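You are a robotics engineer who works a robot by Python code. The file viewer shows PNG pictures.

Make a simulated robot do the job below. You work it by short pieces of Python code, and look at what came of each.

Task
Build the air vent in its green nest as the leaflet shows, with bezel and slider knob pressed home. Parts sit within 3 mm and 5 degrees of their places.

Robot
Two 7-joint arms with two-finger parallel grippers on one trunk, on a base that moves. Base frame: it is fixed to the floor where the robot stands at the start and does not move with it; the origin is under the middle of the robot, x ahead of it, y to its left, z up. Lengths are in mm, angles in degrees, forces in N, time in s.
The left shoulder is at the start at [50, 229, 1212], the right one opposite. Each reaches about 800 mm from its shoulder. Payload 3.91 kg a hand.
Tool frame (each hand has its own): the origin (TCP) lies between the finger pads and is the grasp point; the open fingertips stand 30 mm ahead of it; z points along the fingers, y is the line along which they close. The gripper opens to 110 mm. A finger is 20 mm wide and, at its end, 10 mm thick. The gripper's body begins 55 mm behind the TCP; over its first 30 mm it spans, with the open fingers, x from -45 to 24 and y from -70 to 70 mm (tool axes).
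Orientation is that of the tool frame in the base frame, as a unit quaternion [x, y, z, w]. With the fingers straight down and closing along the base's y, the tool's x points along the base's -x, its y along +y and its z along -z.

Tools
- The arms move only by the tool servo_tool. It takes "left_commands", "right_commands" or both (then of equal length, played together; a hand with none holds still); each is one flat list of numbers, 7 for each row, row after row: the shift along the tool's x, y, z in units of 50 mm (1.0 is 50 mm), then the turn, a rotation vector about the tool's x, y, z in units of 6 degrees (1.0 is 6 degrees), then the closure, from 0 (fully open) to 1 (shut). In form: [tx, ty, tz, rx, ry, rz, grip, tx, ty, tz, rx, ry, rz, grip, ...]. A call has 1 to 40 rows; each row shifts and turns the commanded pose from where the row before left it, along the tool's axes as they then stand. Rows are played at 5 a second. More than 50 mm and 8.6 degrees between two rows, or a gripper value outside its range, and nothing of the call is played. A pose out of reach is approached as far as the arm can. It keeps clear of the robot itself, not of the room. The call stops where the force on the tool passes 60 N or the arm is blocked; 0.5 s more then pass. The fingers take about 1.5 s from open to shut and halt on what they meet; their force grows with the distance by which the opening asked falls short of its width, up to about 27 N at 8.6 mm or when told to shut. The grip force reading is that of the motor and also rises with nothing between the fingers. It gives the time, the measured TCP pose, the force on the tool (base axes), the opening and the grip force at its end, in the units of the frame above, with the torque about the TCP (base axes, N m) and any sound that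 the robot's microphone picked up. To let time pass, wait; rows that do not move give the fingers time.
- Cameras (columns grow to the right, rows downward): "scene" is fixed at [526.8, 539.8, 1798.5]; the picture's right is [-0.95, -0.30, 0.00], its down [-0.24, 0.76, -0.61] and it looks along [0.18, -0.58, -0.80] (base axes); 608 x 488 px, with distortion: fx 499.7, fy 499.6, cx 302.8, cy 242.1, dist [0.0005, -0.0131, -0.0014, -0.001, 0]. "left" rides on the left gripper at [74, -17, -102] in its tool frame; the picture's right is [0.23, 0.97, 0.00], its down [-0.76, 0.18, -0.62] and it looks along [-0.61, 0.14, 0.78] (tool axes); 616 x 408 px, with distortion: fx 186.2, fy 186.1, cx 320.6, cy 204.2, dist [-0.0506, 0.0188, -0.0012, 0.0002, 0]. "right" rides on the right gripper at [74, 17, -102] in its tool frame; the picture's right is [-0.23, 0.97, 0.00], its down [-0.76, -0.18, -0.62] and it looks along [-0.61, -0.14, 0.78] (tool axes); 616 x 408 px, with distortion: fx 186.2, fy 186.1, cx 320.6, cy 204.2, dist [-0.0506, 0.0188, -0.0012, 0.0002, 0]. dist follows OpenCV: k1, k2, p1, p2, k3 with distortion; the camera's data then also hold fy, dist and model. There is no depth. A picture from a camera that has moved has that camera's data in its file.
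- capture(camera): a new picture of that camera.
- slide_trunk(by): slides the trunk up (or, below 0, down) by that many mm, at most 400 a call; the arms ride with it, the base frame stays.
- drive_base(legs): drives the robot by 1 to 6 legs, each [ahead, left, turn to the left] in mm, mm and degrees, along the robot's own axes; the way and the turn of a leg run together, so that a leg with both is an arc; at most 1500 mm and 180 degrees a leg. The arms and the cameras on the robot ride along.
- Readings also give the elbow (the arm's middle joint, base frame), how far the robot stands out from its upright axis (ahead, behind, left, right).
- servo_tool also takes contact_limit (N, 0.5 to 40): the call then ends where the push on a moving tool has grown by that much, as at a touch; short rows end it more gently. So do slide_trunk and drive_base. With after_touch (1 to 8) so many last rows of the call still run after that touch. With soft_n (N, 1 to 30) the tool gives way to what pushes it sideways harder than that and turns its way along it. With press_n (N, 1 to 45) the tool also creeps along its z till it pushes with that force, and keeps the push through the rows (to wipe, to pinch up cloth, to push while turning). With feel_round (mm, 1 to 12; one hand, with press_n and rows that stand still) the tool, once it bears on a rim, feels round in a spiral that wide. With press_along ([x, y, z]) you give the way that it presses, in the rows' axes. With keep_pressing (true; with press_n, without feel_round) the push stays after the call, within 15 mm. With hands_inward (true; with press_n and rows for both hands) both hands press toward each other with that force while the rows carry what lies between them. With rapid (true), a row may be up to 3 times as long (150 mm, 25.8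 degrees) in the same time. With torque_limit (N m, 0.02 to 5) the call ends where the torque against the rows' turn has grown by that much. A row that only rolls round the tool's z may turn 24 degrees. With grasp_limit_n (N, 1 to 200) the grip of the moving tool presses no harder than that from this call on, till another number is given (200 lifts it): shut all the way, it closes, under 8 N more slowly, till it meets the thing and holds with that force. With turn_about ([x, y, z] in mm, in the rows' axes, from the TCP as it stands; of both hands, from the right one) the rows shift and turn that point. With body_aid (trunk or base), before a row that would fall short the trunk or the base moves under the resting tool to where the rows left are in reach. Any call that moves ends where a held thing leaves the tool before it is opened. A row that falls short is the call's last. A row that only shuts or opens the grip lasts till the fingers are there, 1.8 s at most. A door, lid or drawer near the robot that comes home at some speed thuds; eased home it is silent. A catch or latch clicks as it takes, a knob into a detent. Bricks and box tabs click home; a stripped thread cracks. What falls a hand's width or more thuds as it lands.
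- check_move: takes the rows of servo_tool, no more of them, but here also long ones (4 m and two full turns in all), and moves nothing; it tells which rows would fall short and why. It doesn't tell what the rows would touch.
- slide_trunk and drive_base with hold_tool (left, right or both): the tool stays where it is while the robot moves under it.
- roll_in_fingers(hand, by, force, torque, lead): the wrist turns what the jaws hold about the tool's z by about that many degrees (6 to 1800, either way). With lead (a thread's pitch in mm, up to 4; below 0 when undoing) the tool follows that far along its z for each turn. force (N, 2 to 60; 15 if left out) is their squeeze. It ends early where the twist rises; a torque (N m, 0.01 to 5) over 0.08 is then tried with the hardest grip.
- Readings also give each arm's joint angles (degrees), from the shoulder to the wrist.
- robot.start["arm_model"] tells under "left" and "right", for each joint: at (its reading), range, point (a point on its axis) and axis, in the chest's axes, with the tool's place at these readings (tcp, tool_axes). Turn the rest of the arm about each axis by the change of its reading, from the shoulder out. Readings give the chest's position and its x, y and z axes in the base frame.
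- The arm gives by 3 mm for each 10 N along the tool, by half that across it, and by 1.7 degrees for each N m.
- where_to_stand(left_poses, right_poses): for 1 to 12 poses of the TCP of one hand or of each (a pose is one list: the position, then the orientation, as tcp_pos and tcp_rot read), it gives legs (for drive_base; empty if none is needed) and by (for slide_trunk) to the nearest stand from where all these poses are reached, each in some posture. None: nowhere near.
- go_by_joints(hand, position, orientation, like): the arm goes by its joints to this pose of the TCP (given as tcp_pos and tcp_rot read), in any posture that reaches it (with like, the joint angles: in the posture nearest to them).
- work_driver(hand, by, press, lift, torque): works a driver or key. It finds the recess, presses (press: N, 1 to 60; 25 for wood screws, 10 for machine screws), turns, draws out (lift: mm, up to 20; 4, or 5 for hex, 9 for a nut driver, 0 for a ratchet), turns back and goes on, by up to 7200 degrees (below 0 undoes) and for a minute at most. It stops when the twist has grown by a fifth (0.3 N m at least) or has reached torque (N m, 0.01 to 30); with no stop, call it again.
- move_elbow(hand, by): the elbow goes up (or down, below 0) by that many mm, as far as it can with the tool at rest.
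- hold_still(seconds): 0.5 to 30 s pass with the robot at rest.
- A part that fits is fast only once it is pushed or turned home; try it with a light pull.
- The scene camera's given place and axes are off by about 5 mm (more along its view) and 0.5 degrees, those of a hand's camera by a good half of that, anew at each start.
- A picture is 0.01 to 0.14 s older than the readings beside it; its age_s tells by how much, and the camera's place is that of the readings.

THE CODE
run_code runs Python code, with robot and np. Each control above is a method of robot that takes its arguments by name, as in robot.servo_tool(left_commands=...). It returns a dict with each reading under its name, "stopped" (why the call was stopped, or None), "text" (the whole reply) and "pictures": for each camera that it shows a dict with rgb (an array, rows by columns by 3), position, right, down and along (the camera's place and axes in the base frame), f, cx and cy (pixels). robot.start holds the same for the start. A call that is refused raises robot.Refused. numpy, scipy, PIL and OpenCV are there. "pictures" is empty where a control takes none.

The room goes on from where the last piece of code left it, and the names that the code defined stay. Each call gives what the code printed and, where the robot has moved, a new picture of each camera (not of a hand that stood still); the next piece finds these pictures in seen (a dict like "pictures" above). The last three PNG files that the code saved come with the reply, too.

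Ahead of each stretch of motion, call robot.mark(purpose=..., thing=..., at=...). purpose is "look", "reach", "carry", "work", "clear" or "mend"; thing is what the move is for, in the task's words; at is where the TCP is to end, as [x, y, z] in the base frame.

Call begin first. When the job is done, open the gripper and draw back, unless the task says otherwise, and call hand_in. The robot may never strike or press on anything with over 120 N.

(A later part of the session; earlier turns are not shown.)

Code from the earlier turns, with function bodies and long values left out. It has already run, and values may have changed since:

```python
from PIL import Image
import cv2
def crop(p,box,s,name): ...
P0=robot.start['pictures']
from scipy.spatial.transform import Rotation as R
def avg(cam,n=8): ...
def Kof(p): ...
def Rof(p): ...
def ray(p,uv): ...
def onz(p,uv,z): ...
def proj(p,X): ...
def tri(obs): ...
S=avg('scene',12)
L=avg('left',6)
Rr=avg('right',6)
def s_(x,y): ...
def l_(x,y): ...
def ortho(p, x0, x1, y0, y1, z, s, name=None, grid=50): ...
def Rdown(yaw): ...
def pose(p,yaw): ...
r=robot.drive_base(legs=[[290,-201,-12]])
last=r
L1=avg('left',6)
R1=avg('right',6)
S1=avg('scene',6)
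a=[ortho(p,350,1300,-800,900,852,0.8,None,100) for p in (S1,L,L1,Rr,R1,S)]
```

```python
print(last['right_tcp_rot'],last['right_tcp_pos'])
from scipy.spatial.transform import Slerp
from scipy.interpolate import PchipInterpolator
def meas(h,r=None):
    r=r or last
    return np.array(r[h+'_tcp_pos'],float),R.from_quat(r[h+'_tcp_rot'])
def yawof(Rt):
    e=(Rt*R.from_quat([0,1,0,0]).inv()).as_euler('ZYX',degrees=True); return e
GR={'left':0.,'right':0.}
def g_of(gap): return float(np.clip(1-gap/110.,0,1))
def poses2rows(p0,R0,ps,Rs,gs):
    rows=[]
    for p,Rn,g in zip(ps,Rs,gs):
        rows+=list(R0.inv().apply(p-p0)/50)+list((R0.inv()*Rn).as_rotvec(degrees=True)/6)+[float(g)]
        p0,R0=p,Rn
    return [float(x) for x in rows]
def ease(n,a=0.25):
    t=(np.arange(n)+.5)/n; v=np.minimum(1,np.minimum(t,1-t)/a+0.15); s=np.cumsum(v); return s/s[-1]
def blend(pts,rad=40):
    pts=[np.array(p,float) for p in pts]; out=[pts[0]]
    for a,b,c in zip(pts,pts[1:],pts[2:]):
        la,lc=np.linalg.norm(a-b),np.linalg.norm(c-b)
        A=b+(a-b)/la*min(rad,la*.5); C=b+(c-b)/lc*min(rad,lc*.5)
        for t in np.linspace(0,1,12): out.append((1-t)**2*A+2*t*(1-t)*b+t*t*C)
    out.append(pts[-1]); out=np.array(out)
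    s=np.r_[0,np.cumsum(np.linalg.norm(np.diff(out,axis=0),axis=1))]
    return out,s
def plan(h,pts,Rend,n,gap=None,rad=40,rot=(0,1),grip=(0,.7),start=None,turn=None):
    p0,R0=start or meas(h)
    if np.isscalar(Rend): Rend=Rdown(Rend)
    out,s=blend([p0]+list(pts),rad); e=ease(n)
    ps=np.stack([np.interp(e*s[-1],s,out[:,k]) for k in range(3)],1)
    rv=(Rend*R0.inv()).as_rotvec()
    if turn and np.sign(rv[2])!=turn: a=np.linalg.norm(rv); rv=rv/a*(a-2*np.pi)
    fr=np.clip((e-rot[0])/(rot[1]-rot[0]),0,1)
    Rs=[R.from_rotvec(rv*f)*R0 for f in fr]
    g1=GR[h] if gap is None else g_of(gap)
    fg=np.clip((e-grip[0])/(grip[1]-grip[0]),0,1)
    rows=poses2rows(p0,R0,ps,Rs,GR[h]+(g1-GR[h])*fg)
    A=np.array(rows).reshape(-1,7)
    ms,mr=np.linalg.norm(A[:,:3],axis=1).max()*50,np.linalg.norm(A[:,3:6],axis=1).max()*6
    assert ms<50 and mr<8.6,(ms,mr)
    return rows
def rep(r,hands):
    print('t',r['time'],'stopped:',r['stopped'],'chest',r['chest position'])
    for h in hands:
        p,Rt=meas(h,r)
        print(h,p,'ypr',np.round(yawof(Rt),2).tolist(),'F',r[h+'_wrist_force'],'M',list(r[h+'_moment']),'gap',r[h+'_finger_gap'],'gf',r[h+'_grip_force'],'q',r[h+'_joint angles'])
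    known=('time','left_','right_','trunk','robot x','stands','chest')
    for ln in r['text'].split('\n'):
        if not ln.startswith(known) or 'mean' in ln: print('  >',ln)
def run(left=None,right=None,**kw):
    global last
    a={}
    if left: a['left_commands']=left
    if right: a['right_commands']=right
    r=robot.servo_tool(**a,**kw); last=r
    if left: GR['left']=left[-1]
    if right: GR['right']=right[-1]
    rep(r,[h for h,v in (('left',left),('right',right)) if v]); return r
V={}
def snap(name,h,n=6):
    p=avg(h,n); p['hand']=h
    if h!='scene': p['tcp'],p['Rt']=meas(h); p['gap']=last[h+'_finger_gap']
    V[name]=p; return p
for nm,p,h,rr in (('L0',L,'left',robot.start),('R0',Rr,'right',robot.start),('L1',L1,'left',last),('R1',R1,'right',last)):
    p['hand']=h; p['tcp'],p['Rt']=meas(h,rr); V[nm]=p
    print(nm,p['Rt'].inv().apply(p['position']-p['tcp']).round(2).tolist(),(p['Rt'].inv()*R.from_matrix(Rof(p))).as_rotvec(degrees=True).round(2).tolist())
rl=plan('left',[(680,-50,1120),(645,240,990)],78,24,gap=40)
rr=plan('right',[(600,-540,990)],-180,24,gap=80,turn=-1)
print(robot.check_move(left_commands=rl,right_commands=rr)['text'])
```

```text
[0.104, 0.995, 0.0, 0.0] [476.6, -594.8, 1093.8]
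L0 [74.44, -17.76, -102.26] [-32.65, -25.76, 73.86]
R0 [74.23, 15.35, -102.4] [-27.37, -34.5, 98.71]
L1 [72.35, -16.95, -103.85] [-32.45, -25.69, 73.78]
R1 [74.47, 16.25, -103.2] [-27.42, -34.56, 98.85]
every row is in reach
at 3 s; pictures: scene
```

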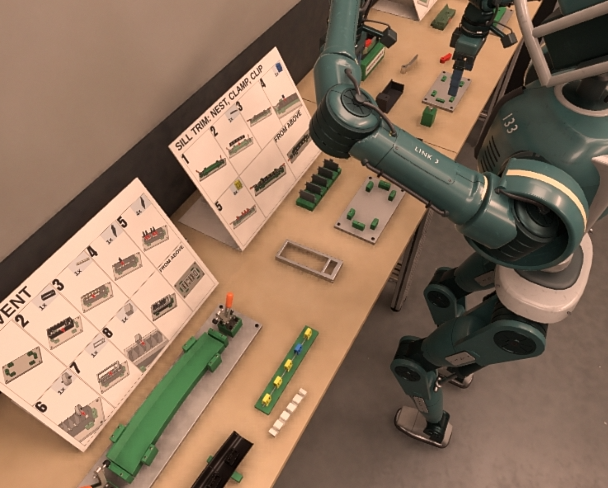

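```python
print(r['pictures']['left']['position'],L1['position'],r['pictures']['right']['position'],R1['position'],P0['left']['position'],L['position'])
print(robot.capture(camera='left').keys())
robot.mark(purpose='reach',thing='vent housing (right hand) and link bar (left hand)',at=[600,-540,990])
r=run(rl,rr)
L2=snap('L2','left');R2=snap('R2','right')
for p in (L2,R2): print(p['position'],r['pictures'][p['hand']]['position'],p['Rt'].inv().apply(p['position']-p['tcp']).round(2).tolist())
```

```text
Traceback (most recent call last):
  File "code12", line 2, in <module>
    print(r['pictures']['left']['position'],L1['position'],r['pictures']['right']['position'],R1['position'],P0['left']['position'],L['position'])
          ~~~~~~~~~~~~~^^^^^^^^
KeyError: 'left'
at 3 s; pictures: none, as the robot has not moved
```

```python
print(P0['left']['position'],L['position'],seen['left']['position'],L1['position'])
print(robot.capture(camera='left').keys())
robot.mark(purpose='reach',thing='vent housing (right hand) and link bar (left hand)',at=[600,-540,990])
r=run(rl,rr)
L2=snap('L2','left');R2=snap('R2','right')
print(r['pictures'].keys())
for p in (L2,R2): print(p['position'],p['Rt'].inv().apply(p['position']-p['tcp']).round(2).tolist())
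```

```text
[ 387.    -7.3 1294.1] [ 387.    -7.3 1294.1] [ 642.5 -324.  1295.2] [ 642.5 -324.  1295.2]
dict_keys(['stopped', 'text', 'taken', 'pictures'])
t 8.0 stopped: None chest [264.4, -236.6, 1213.2]
left [646.3 240.2 989.1] ypr [78.07, 0.34, 0.13] F [-0.4, -0.4, -0.4] M [-0.01, -0.03, 0.02] gap 40.0 gf 0.1 q [108.5, 108.4, -109.5, 108.0, -95.7, 90.2, -89.4]
right [ 601.1 -541.   989.8] ypr [-180.0, 0.0, -0.23] F [0.6, -0.1, 0.2] M [0.02, 0.0, 0.0] gap 79.1 gf 0.1 q [-50.1, 138.7, 33.2, 119.1, -74.0, 53.5, 45.7]
  > left joints allow a turn about the tool's z of: [80.0, -260.0]
  > right joints allow a turn about the tool's z of: [130.0, -220.0]
dict_keys([])
[ 649.1  163.7 1092. ] [74.88, -18.32, -102.5]
[ 674.1 -559.2 1093.6] [73.0, 17.78, -103.87]
at 8 s; pictures: scene, right, left
```

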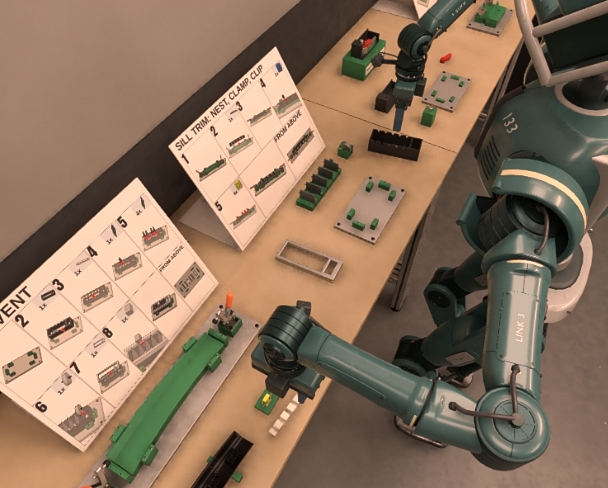

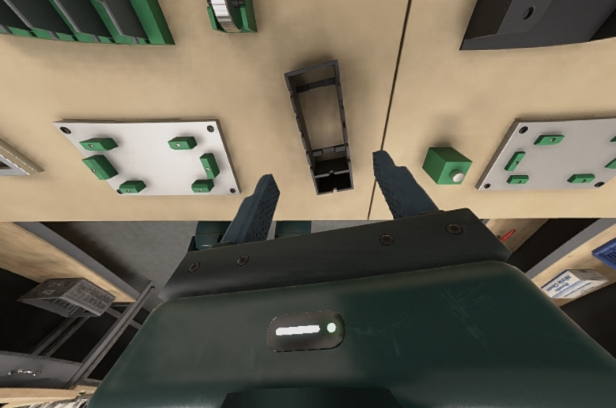

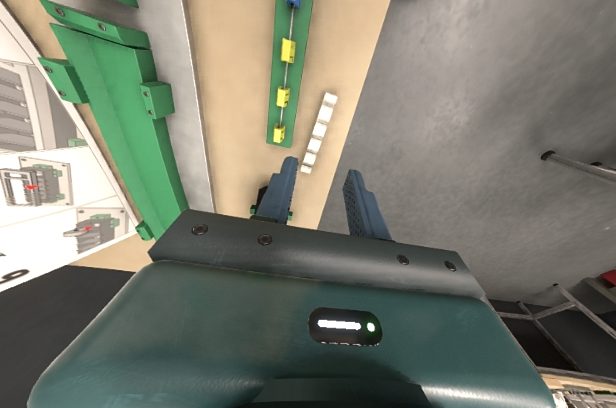

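```python
def zoom(p,box,s,name,gam=1.0,pts=None,lines=None,tick=10):
    x0,y0,x1,y1=box
    a=(np.clip(p['f32'],0,255)/255)**gam*255
    M=np.array([[s,0,-x0*s],[0,s,-y0*s]],float)   # pixel (x,y) -> ((x-x0)*s,(y-y0)*s)
    im=np.clip(cv2.warpAffine(a,M,(int((x1-x0)*s),int((y1-y0)*s)),flags=cv2.INTER_CUBIC),0,255).astype(np.uint8)
    for x in range(-(-x0//tick)*tick,x1,tick):
        cv2.line(im,(int((x-x0)*s),0),(int((x-x0)*s),8),(0,0,255),1);cv2.putText(im,str(x),(int((x-x0)*s)-10,20),0,.38,(0,0,255),1)
    for y in range(-(-y0//tick)*tick,y1,tick):
        cv2.line(im,(0,int((y-y0)*s)),(8,int((y-y0)*s)),(0,0,255),1);cv2.putText(im,str(y),(10,int((y-y0)*s)+4),0,.38,(0,0,255),1)
    if pts is not None:
        for u in (proj(p,pts)-[x0,y0])*s: cv2.drawMarker(im,(int(round(u[0])),int(round(u[1]))),(255,0,0),0,9,1)
    for ln in lines or []:
        ln=np.array(ln,float); q=np.vstack([np.linspace(a_,b_,10) for a_,b_ in zip(ln,ln[1:])])
        cv2.polylines(im,[np.round((proj(p,q)-[x0,y0])*s).astype(np.int32)],False,(255,0,255),1,cv2.LINE_AA)
    if name: Image.fromarray(im).save(name)
    return im
zoom(R2,(265,50,375,205),8,'a.png',.6)
zoom(L2,(200,80,370,240),7,'b.png',1.3)
zoom(L2,(0,20,180,290),5,'c.png',1.5)
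```

```text
at 8 s; pictures: a.png, b.png, c.png
```

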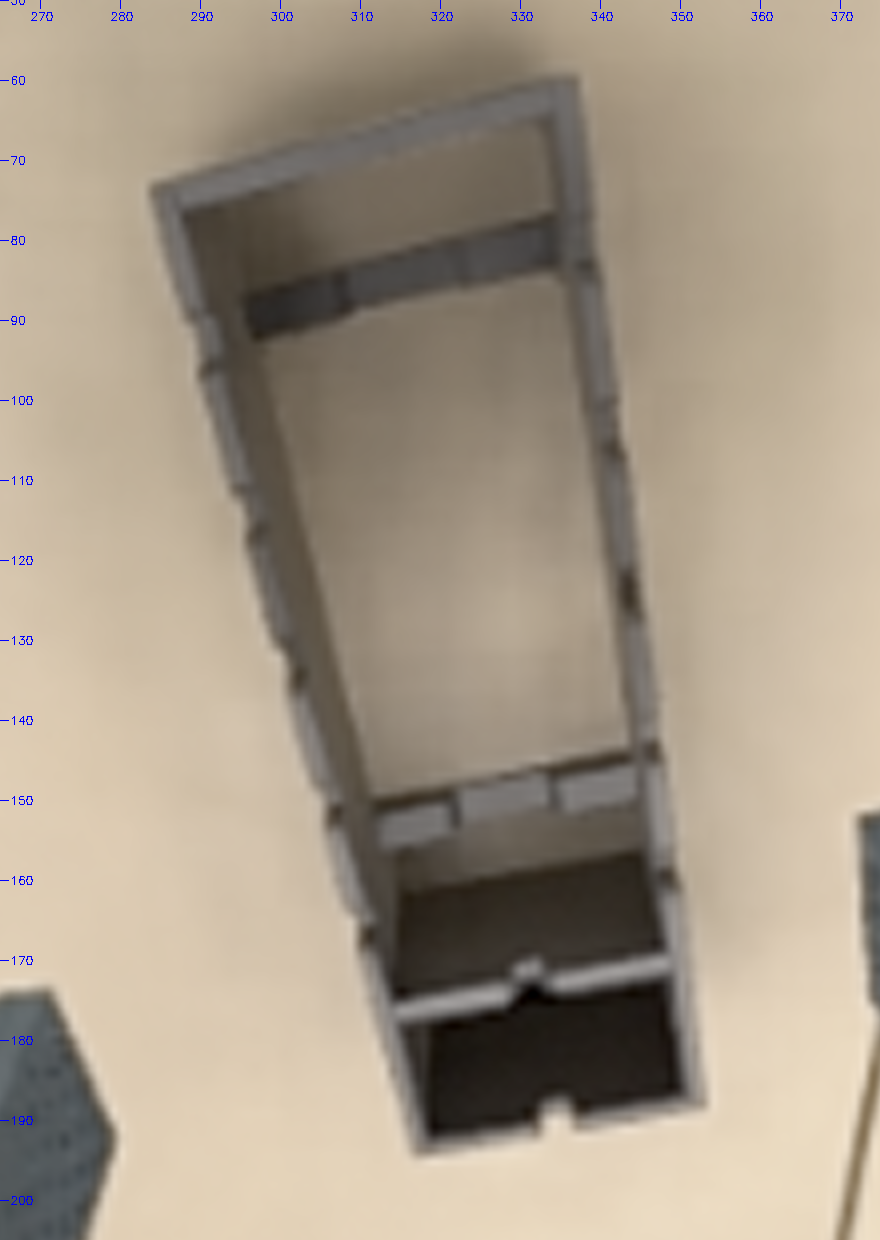

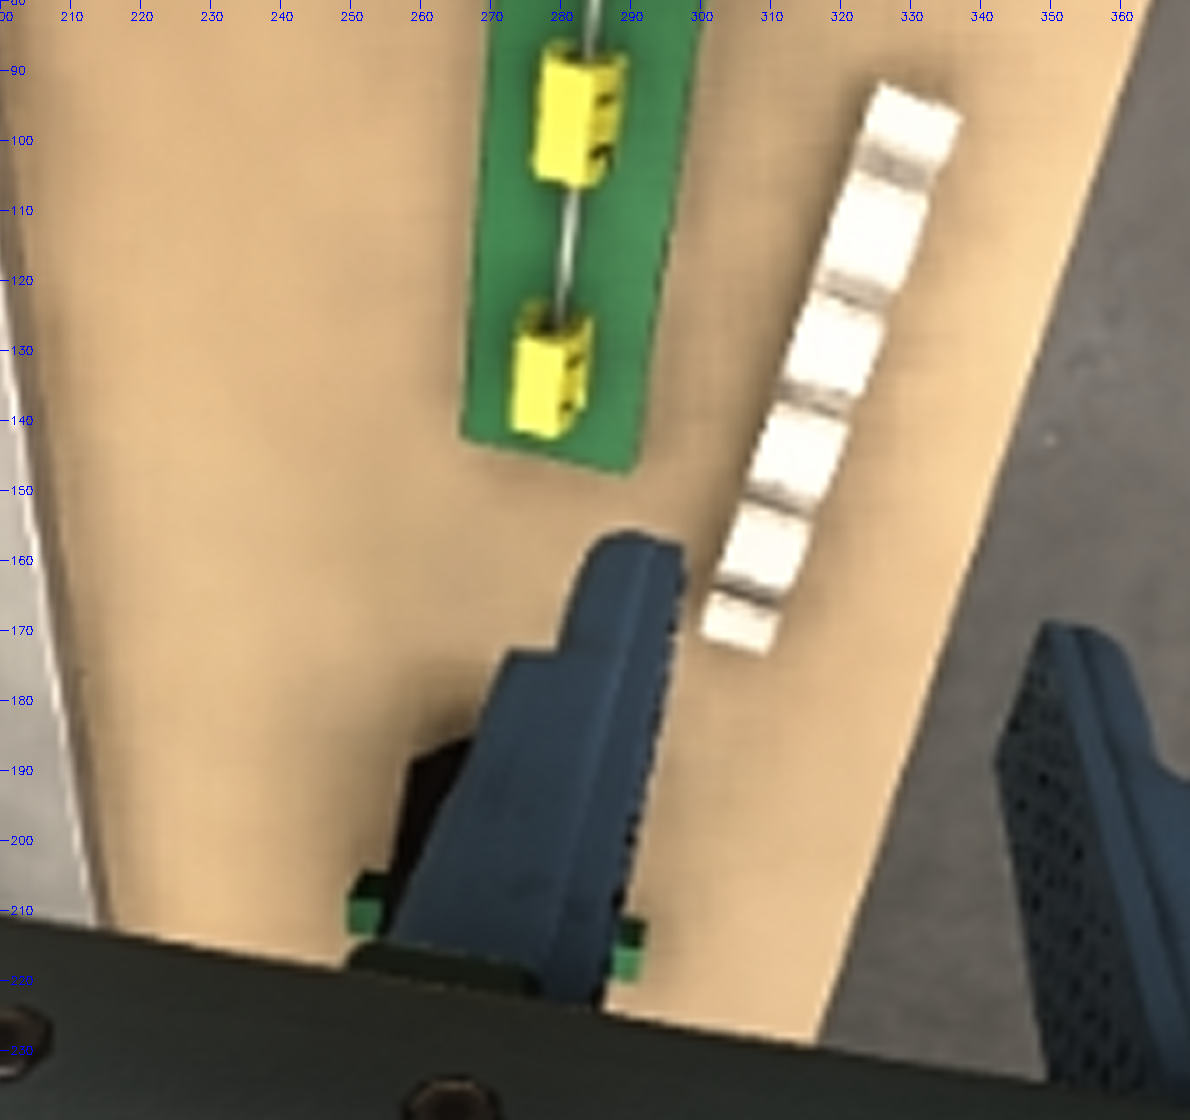

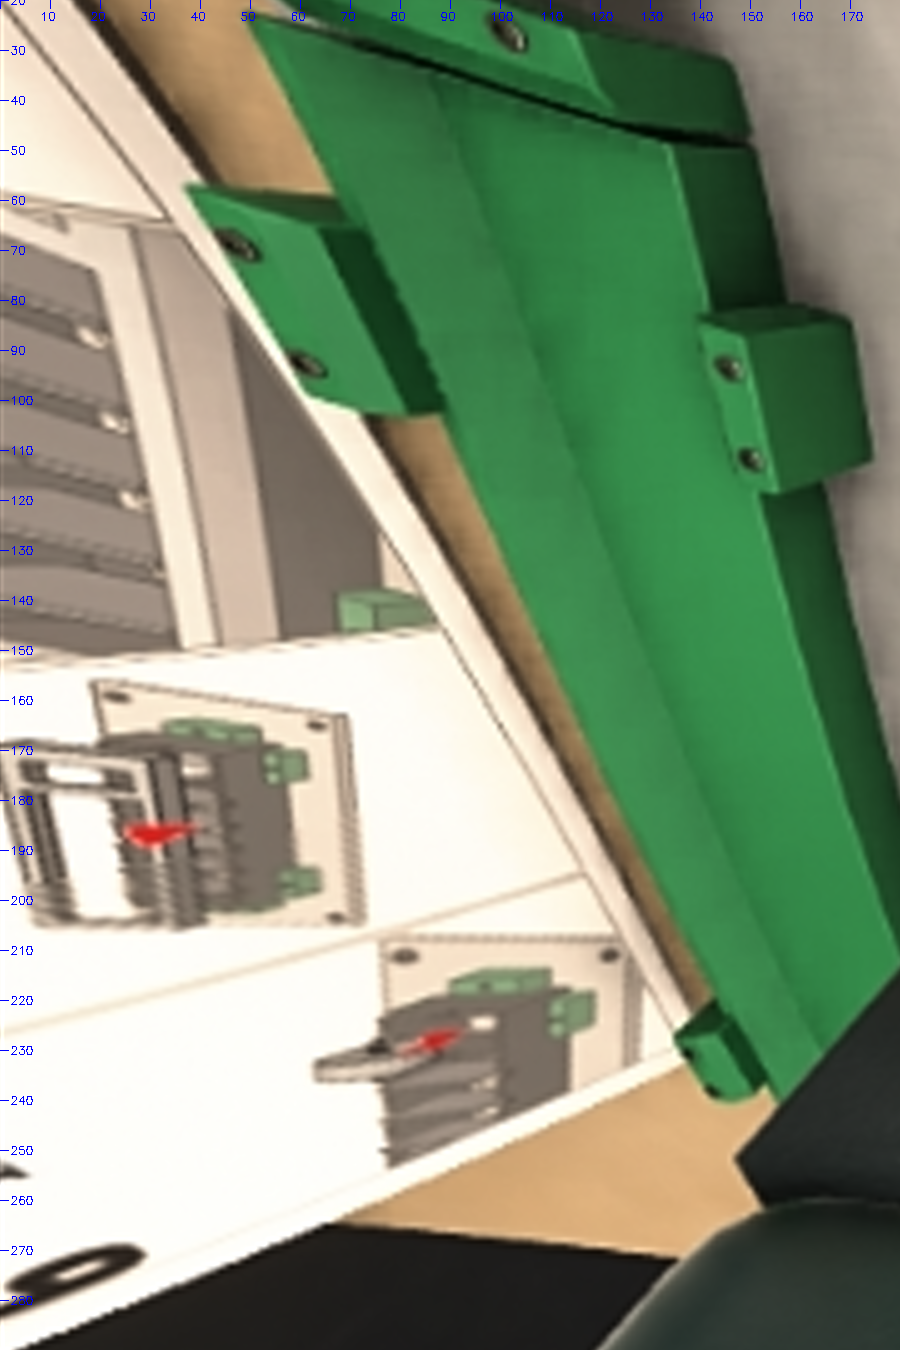

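```python
S2=snap('S2','scene')
a=[ortho(p,100,1000,-1800,-400,852,1.0,None,100) for p in (S,Rr,R1,R2)]
Image.fromarray(np.vstack(a[:2])).resize((1100,1414)).save('a.png')
ortho(L2,550,1200,50,750,852,1.8,'b.png',100)
zoom(S2,(130,100,450,400),4.2,'c.png',1.0,tick=20)
```

```text
at 8 s; pictures: a.png, b.png, c.png
```

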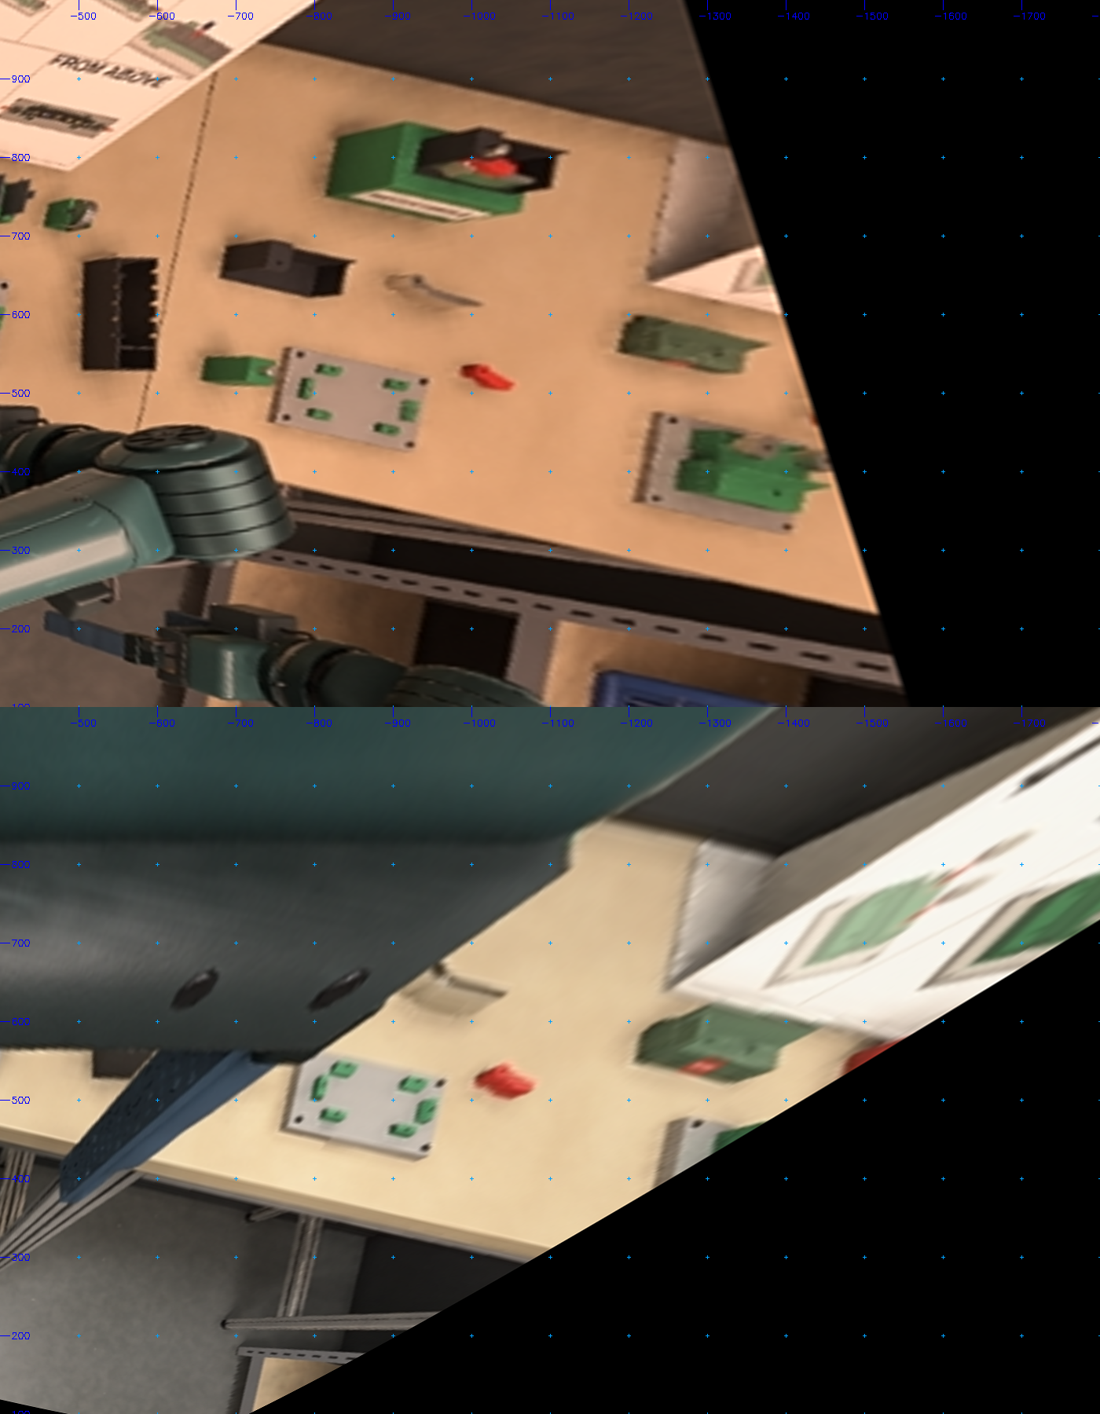

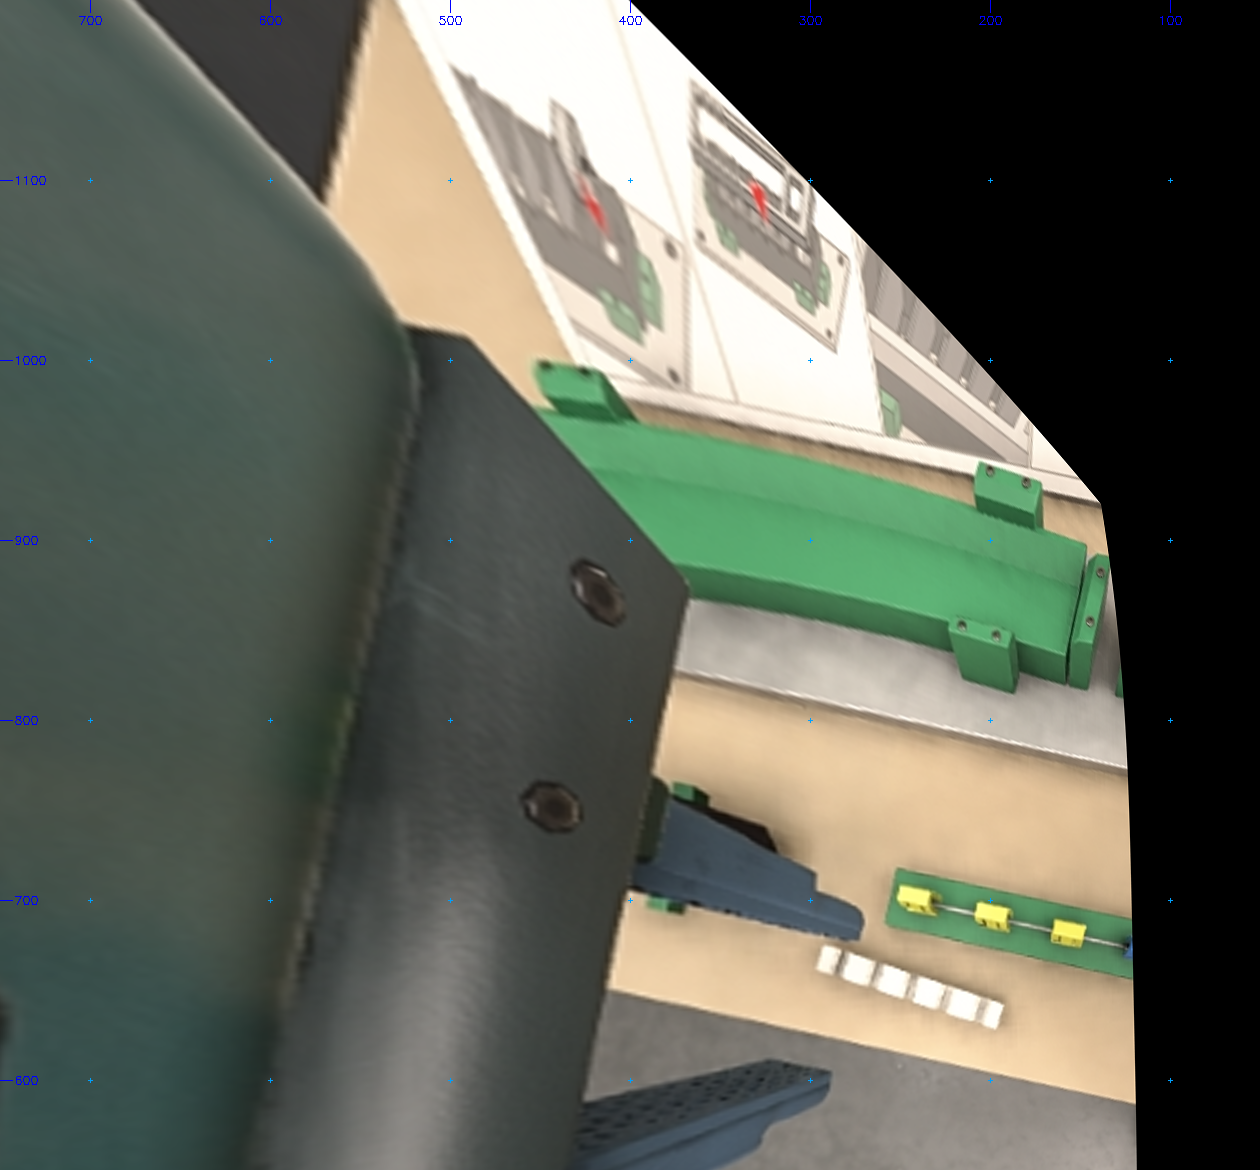

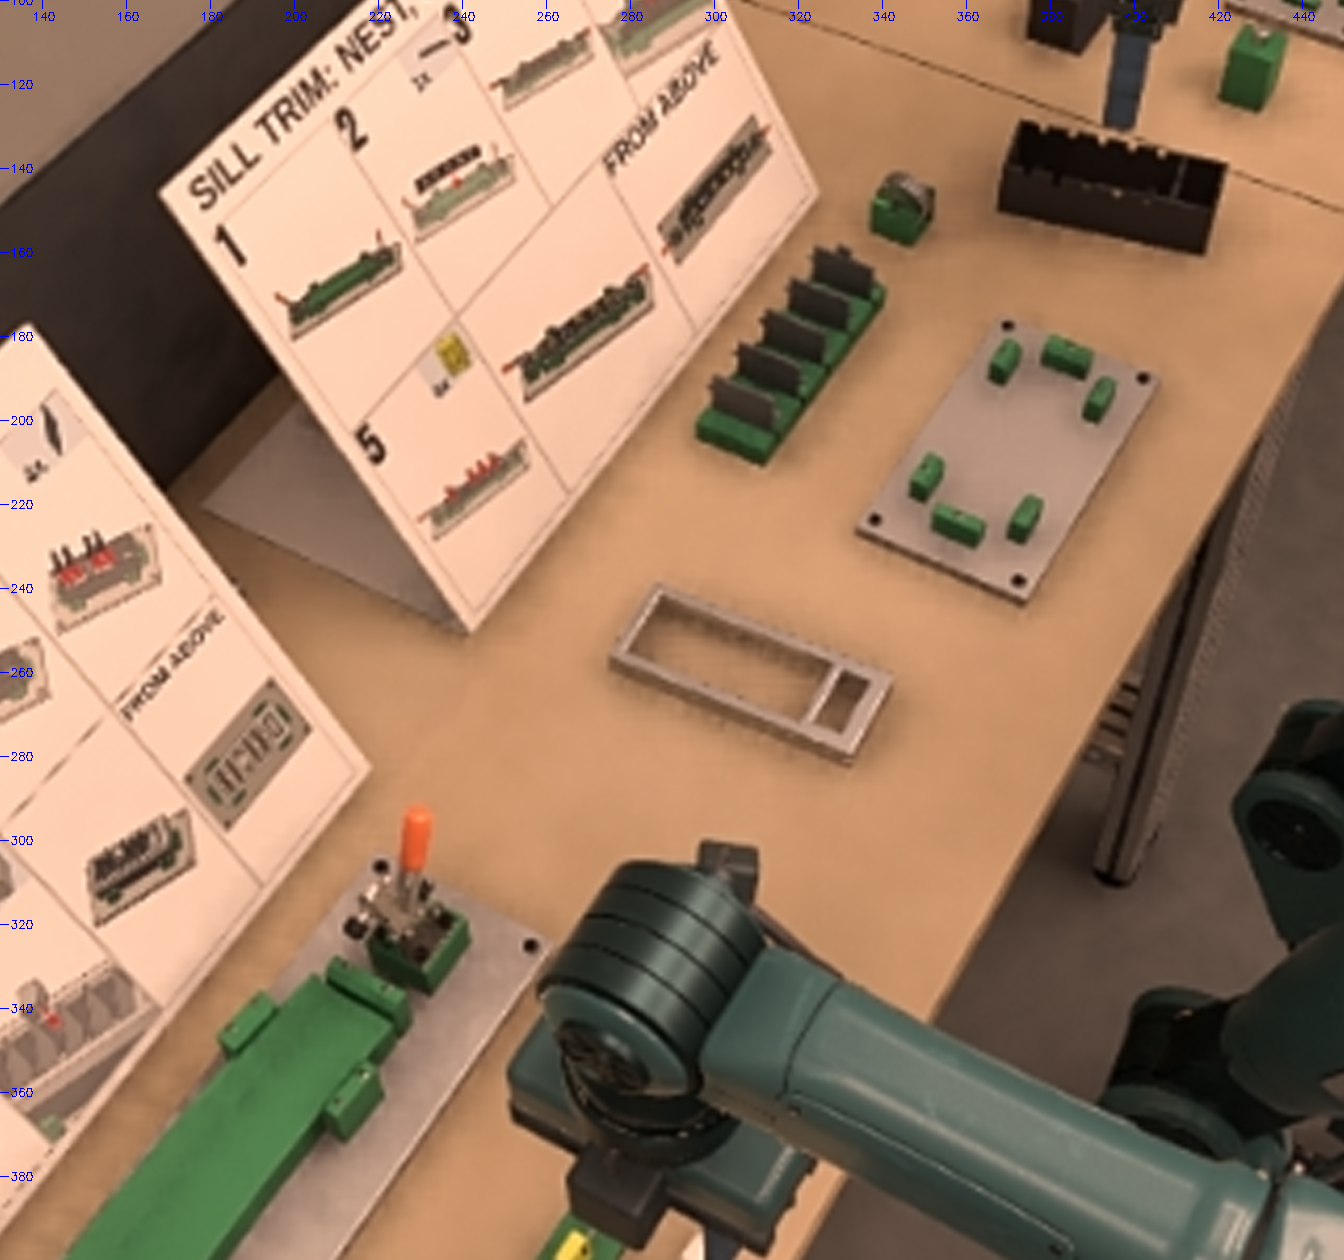

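```python
zoom(S,(165,220,205,260),22,'a.png',1.0,tick=5)
X=onz(S,[(185.5,239)],855);print(X)
for k,p in V.items(): print(k,proj(p,X))
zoom(L1,(380,170,460,250),11,'b.png',1.0,pts=X)
zoom(R1,(536,160,616,280),9,'c.png',1.0,pts=X)
```

```text
[[1010.4  -70.9  855. ]]
L0 [[267.7 253.1]]
R0 [[420.8 294.6]]
L1 [[399.  209.7]]
R1 [[588.8 222.7]]
L2 [[-1498490.7 -1408654.2]]
R2 [[-740286.7 -426381.9]]
S2 [[185.5 239. ]]
at 8 s; pictures: a.png, b.png, c.png
```

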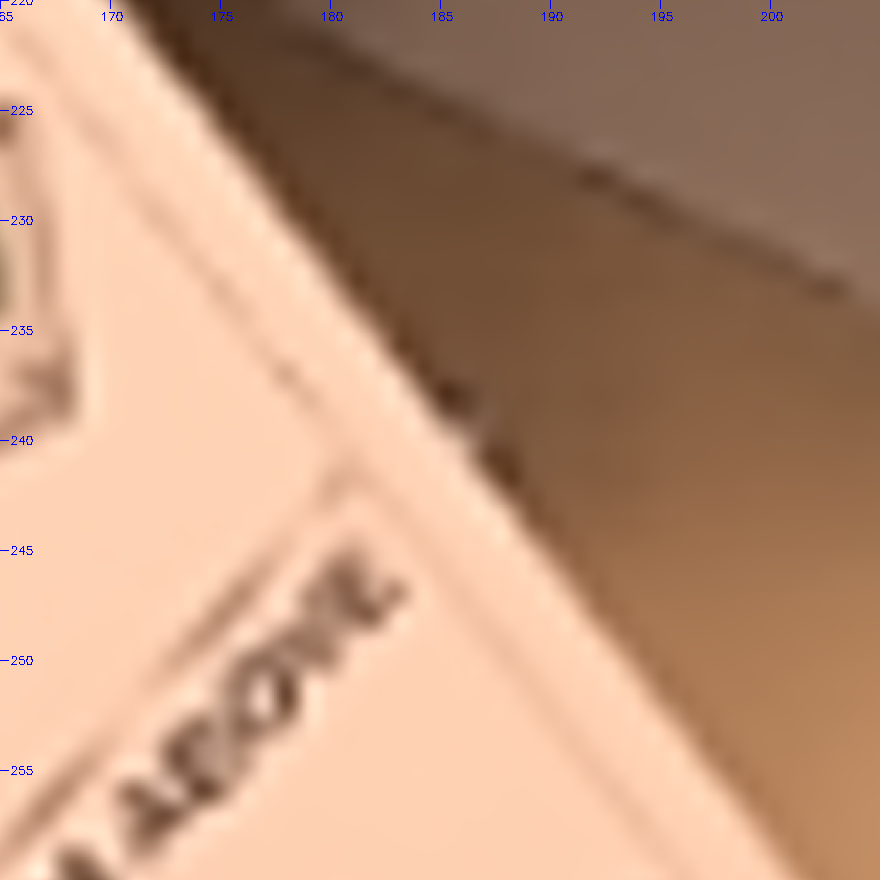

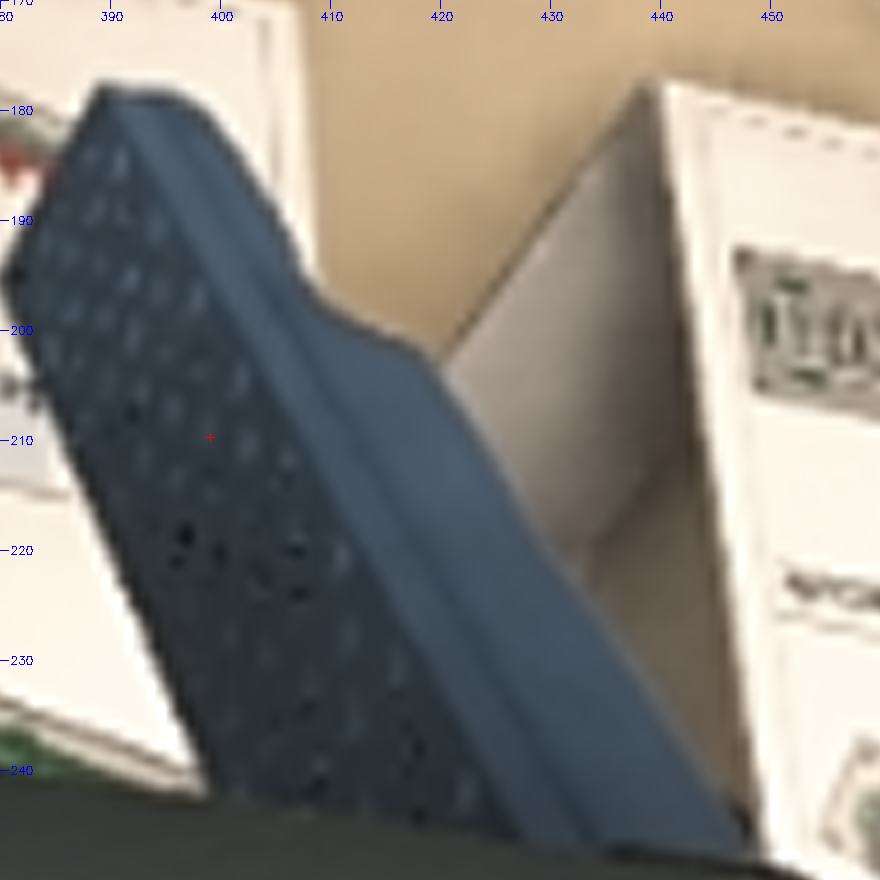

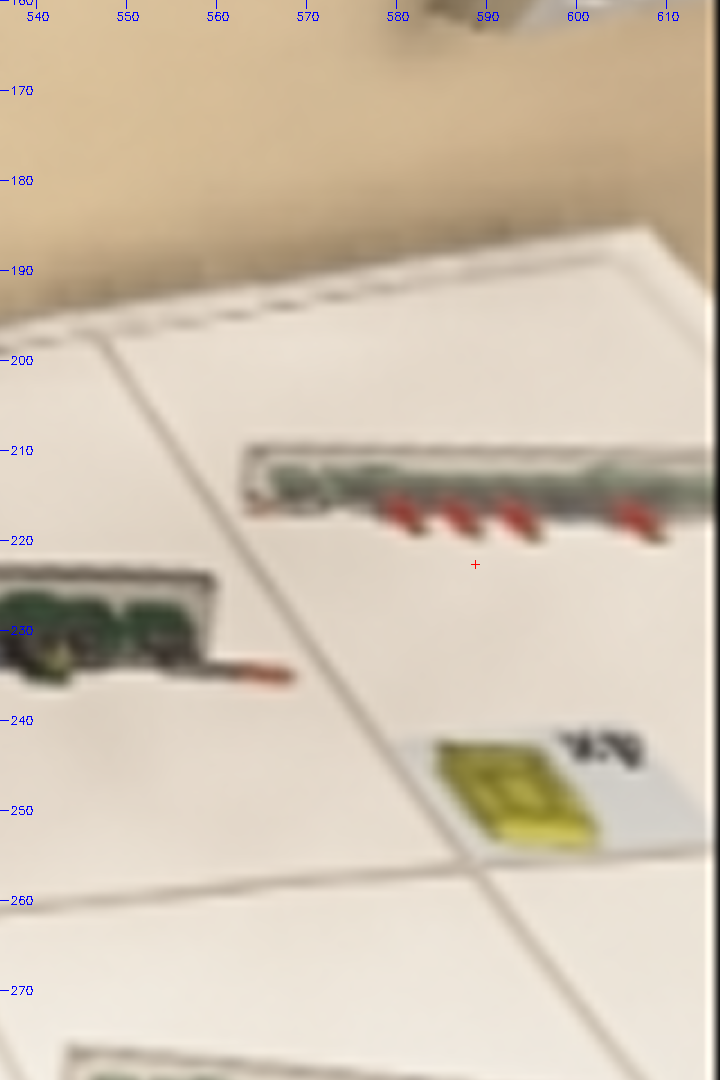

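```python
from scipy.optimize import least_squares
from scipy import ndimage as ndi
S['hand']='scene'; V['S']=S; V.pop('S2',None)
def gray(p): return p['f32'].mean(2)
def blob(p,uv,r=7):
    g=gray(p); H,W=g.shape
    x,y=int(round(uv[0])),int(round(uv[1]))
    if x<r+3 or y<r+3 or x>=W-r-3 or y>=H-r-3: return None
    w=ndi.gaussian_filter(g,1)[y-3:y+4,x-3:x+4]; j,i=np.unravel_index(w.argmin(),w.shape); x+=i-3;y+=j-3
    w=g[y-r:y+r+1,x-r:x+r+1]; bg=np.percentile(w,65); lo=w[r,r]
    if lo>0.55*bg: return None
    m=w<(lo+bg)/2; lab,_=ndi.label(m); m=lab==lab[r,r]
    if m[0].any() or m[-1].any() or m[:,0].any() or m[:,-1].any(): return None
    m=ndi.binary_dilation(m); wt=np.clip((bg*.93-w)/(bg*.93-(lo*.6+bg*.4)),0,1)*m
    Y,X=np.mgrid[-r:r+1,-r:r+1]
    return np.array([x+(wt*X).sum()/wt.sum(),y+(wt*Y).sum()/wt.sum()])
PT={'n0':(547.8,-380.9,860),'n1':(636.7,-400.4,860),'n2':(587,-208,859),'n3':(675,-227,859),
    'm0':(470,-765,858),'m1':(549,-783,858),'m2':(435,-922,858),'m3':(514,-940,858),'s0':(770,95,860),'s1':(860,75,860)}
PT={k:np.array(v,float) for k,v in PT.items()}
OBS={}
def autoobs(names):
    for vn in names:
        for k in ('n0','n1','n2','n3','m0','m1','m2','m3','s0','s1'):
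            p=V[vn]; d=PT[k]-p['position']
            if d@p['along']<0.4*np.linalg.norm(d): continue
            u=proj(p,PT[k])[0]; b=blob(p,u,7 if vn=='S' else 9)
            if b is not None: OBS[vn,k]=b; print(vn,k,b,b-u,end=' | ')
        print()
autoobs(V.keys())
zoom(R2,(40,105,250,205),7,'a.png')
zoom(R1,(335,115,405,210),11,'b.png',.6)
zoom(R2,(215,140,450,255),6.5,'c.png',.6)
```

```text
L0 n0 [130.4 103.5] [-2.3  0.4] | L0 n1 [136.7 142.1] [-1.8  0.6] | L0 n2 [218.2 139.2] [-0.5  0.6] | L0 s0 [323.  216.4] [-1.5 -0.1] | 
R0 m0 [171.1 231.7] [-1.7  0.5] | R0 m2 [113.6 231.7] [-2.2  0.4] | R0 m3 [133.2 250.5] [-1.7  0.8] | 
L1 n1 [275.1  56.5] [-4.2  2.3] | L1 n2 [387.   21.9] [-2.2  1.4] | L1 n3 [366.7  83. ] [-2.3  2.1] | L1 s0 [493.9 134.7] [-3.1  0.6] | L1 s1 [466.9 168.5] [-2.3  0.2] | 
R1 n0 [454.5 101.6] [-4.2  2.7] | R1 n1 [444.6 153.5] [-3.5  2.5] | R1 n2 [592.8  67.1] [-1.5  2.1] | R1 n3 [550.7 132.7] [-1.8  2.6] | R1 m0 [238.4 153.3] [-1.3  1. ] | R1 m2 [168.1 170.3] [-1.7  1.1] | R1 m3 [192.6 201. ] [-1.2  1.4] | 

R2 n0 [232.3 190.3] [ 5.  -2.7] | R2 n2 [119.3 191. ] [ 0.6 -2.3] | R2 n3 [ 65.1 129.9] [-0.4 -4.8] | 
S n0 [402.2 189.9] [0.2 0.9] | S n1 [369.9 177.6] [0.2 1.1] | S n2 [372.4 238.2] [0.2 1.8] | S n3 [338.2 223.7] [-0.4  1.6] | S m0 [451.  107.3] [-0.1  2. ] | S m1 [425.3  98.7] [-0.5  1.8] | S m2 [468.3  79.4] [-0.3  1.9] | S m3 [443.6  71.7] [-0.6  1.8] | S s0 [256.3 325.2] [1.  0.9] | S s1 [220.6 306.4] [1.2 1.1] |
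at 8 s; pictures: a.png, b.png, c.png
```

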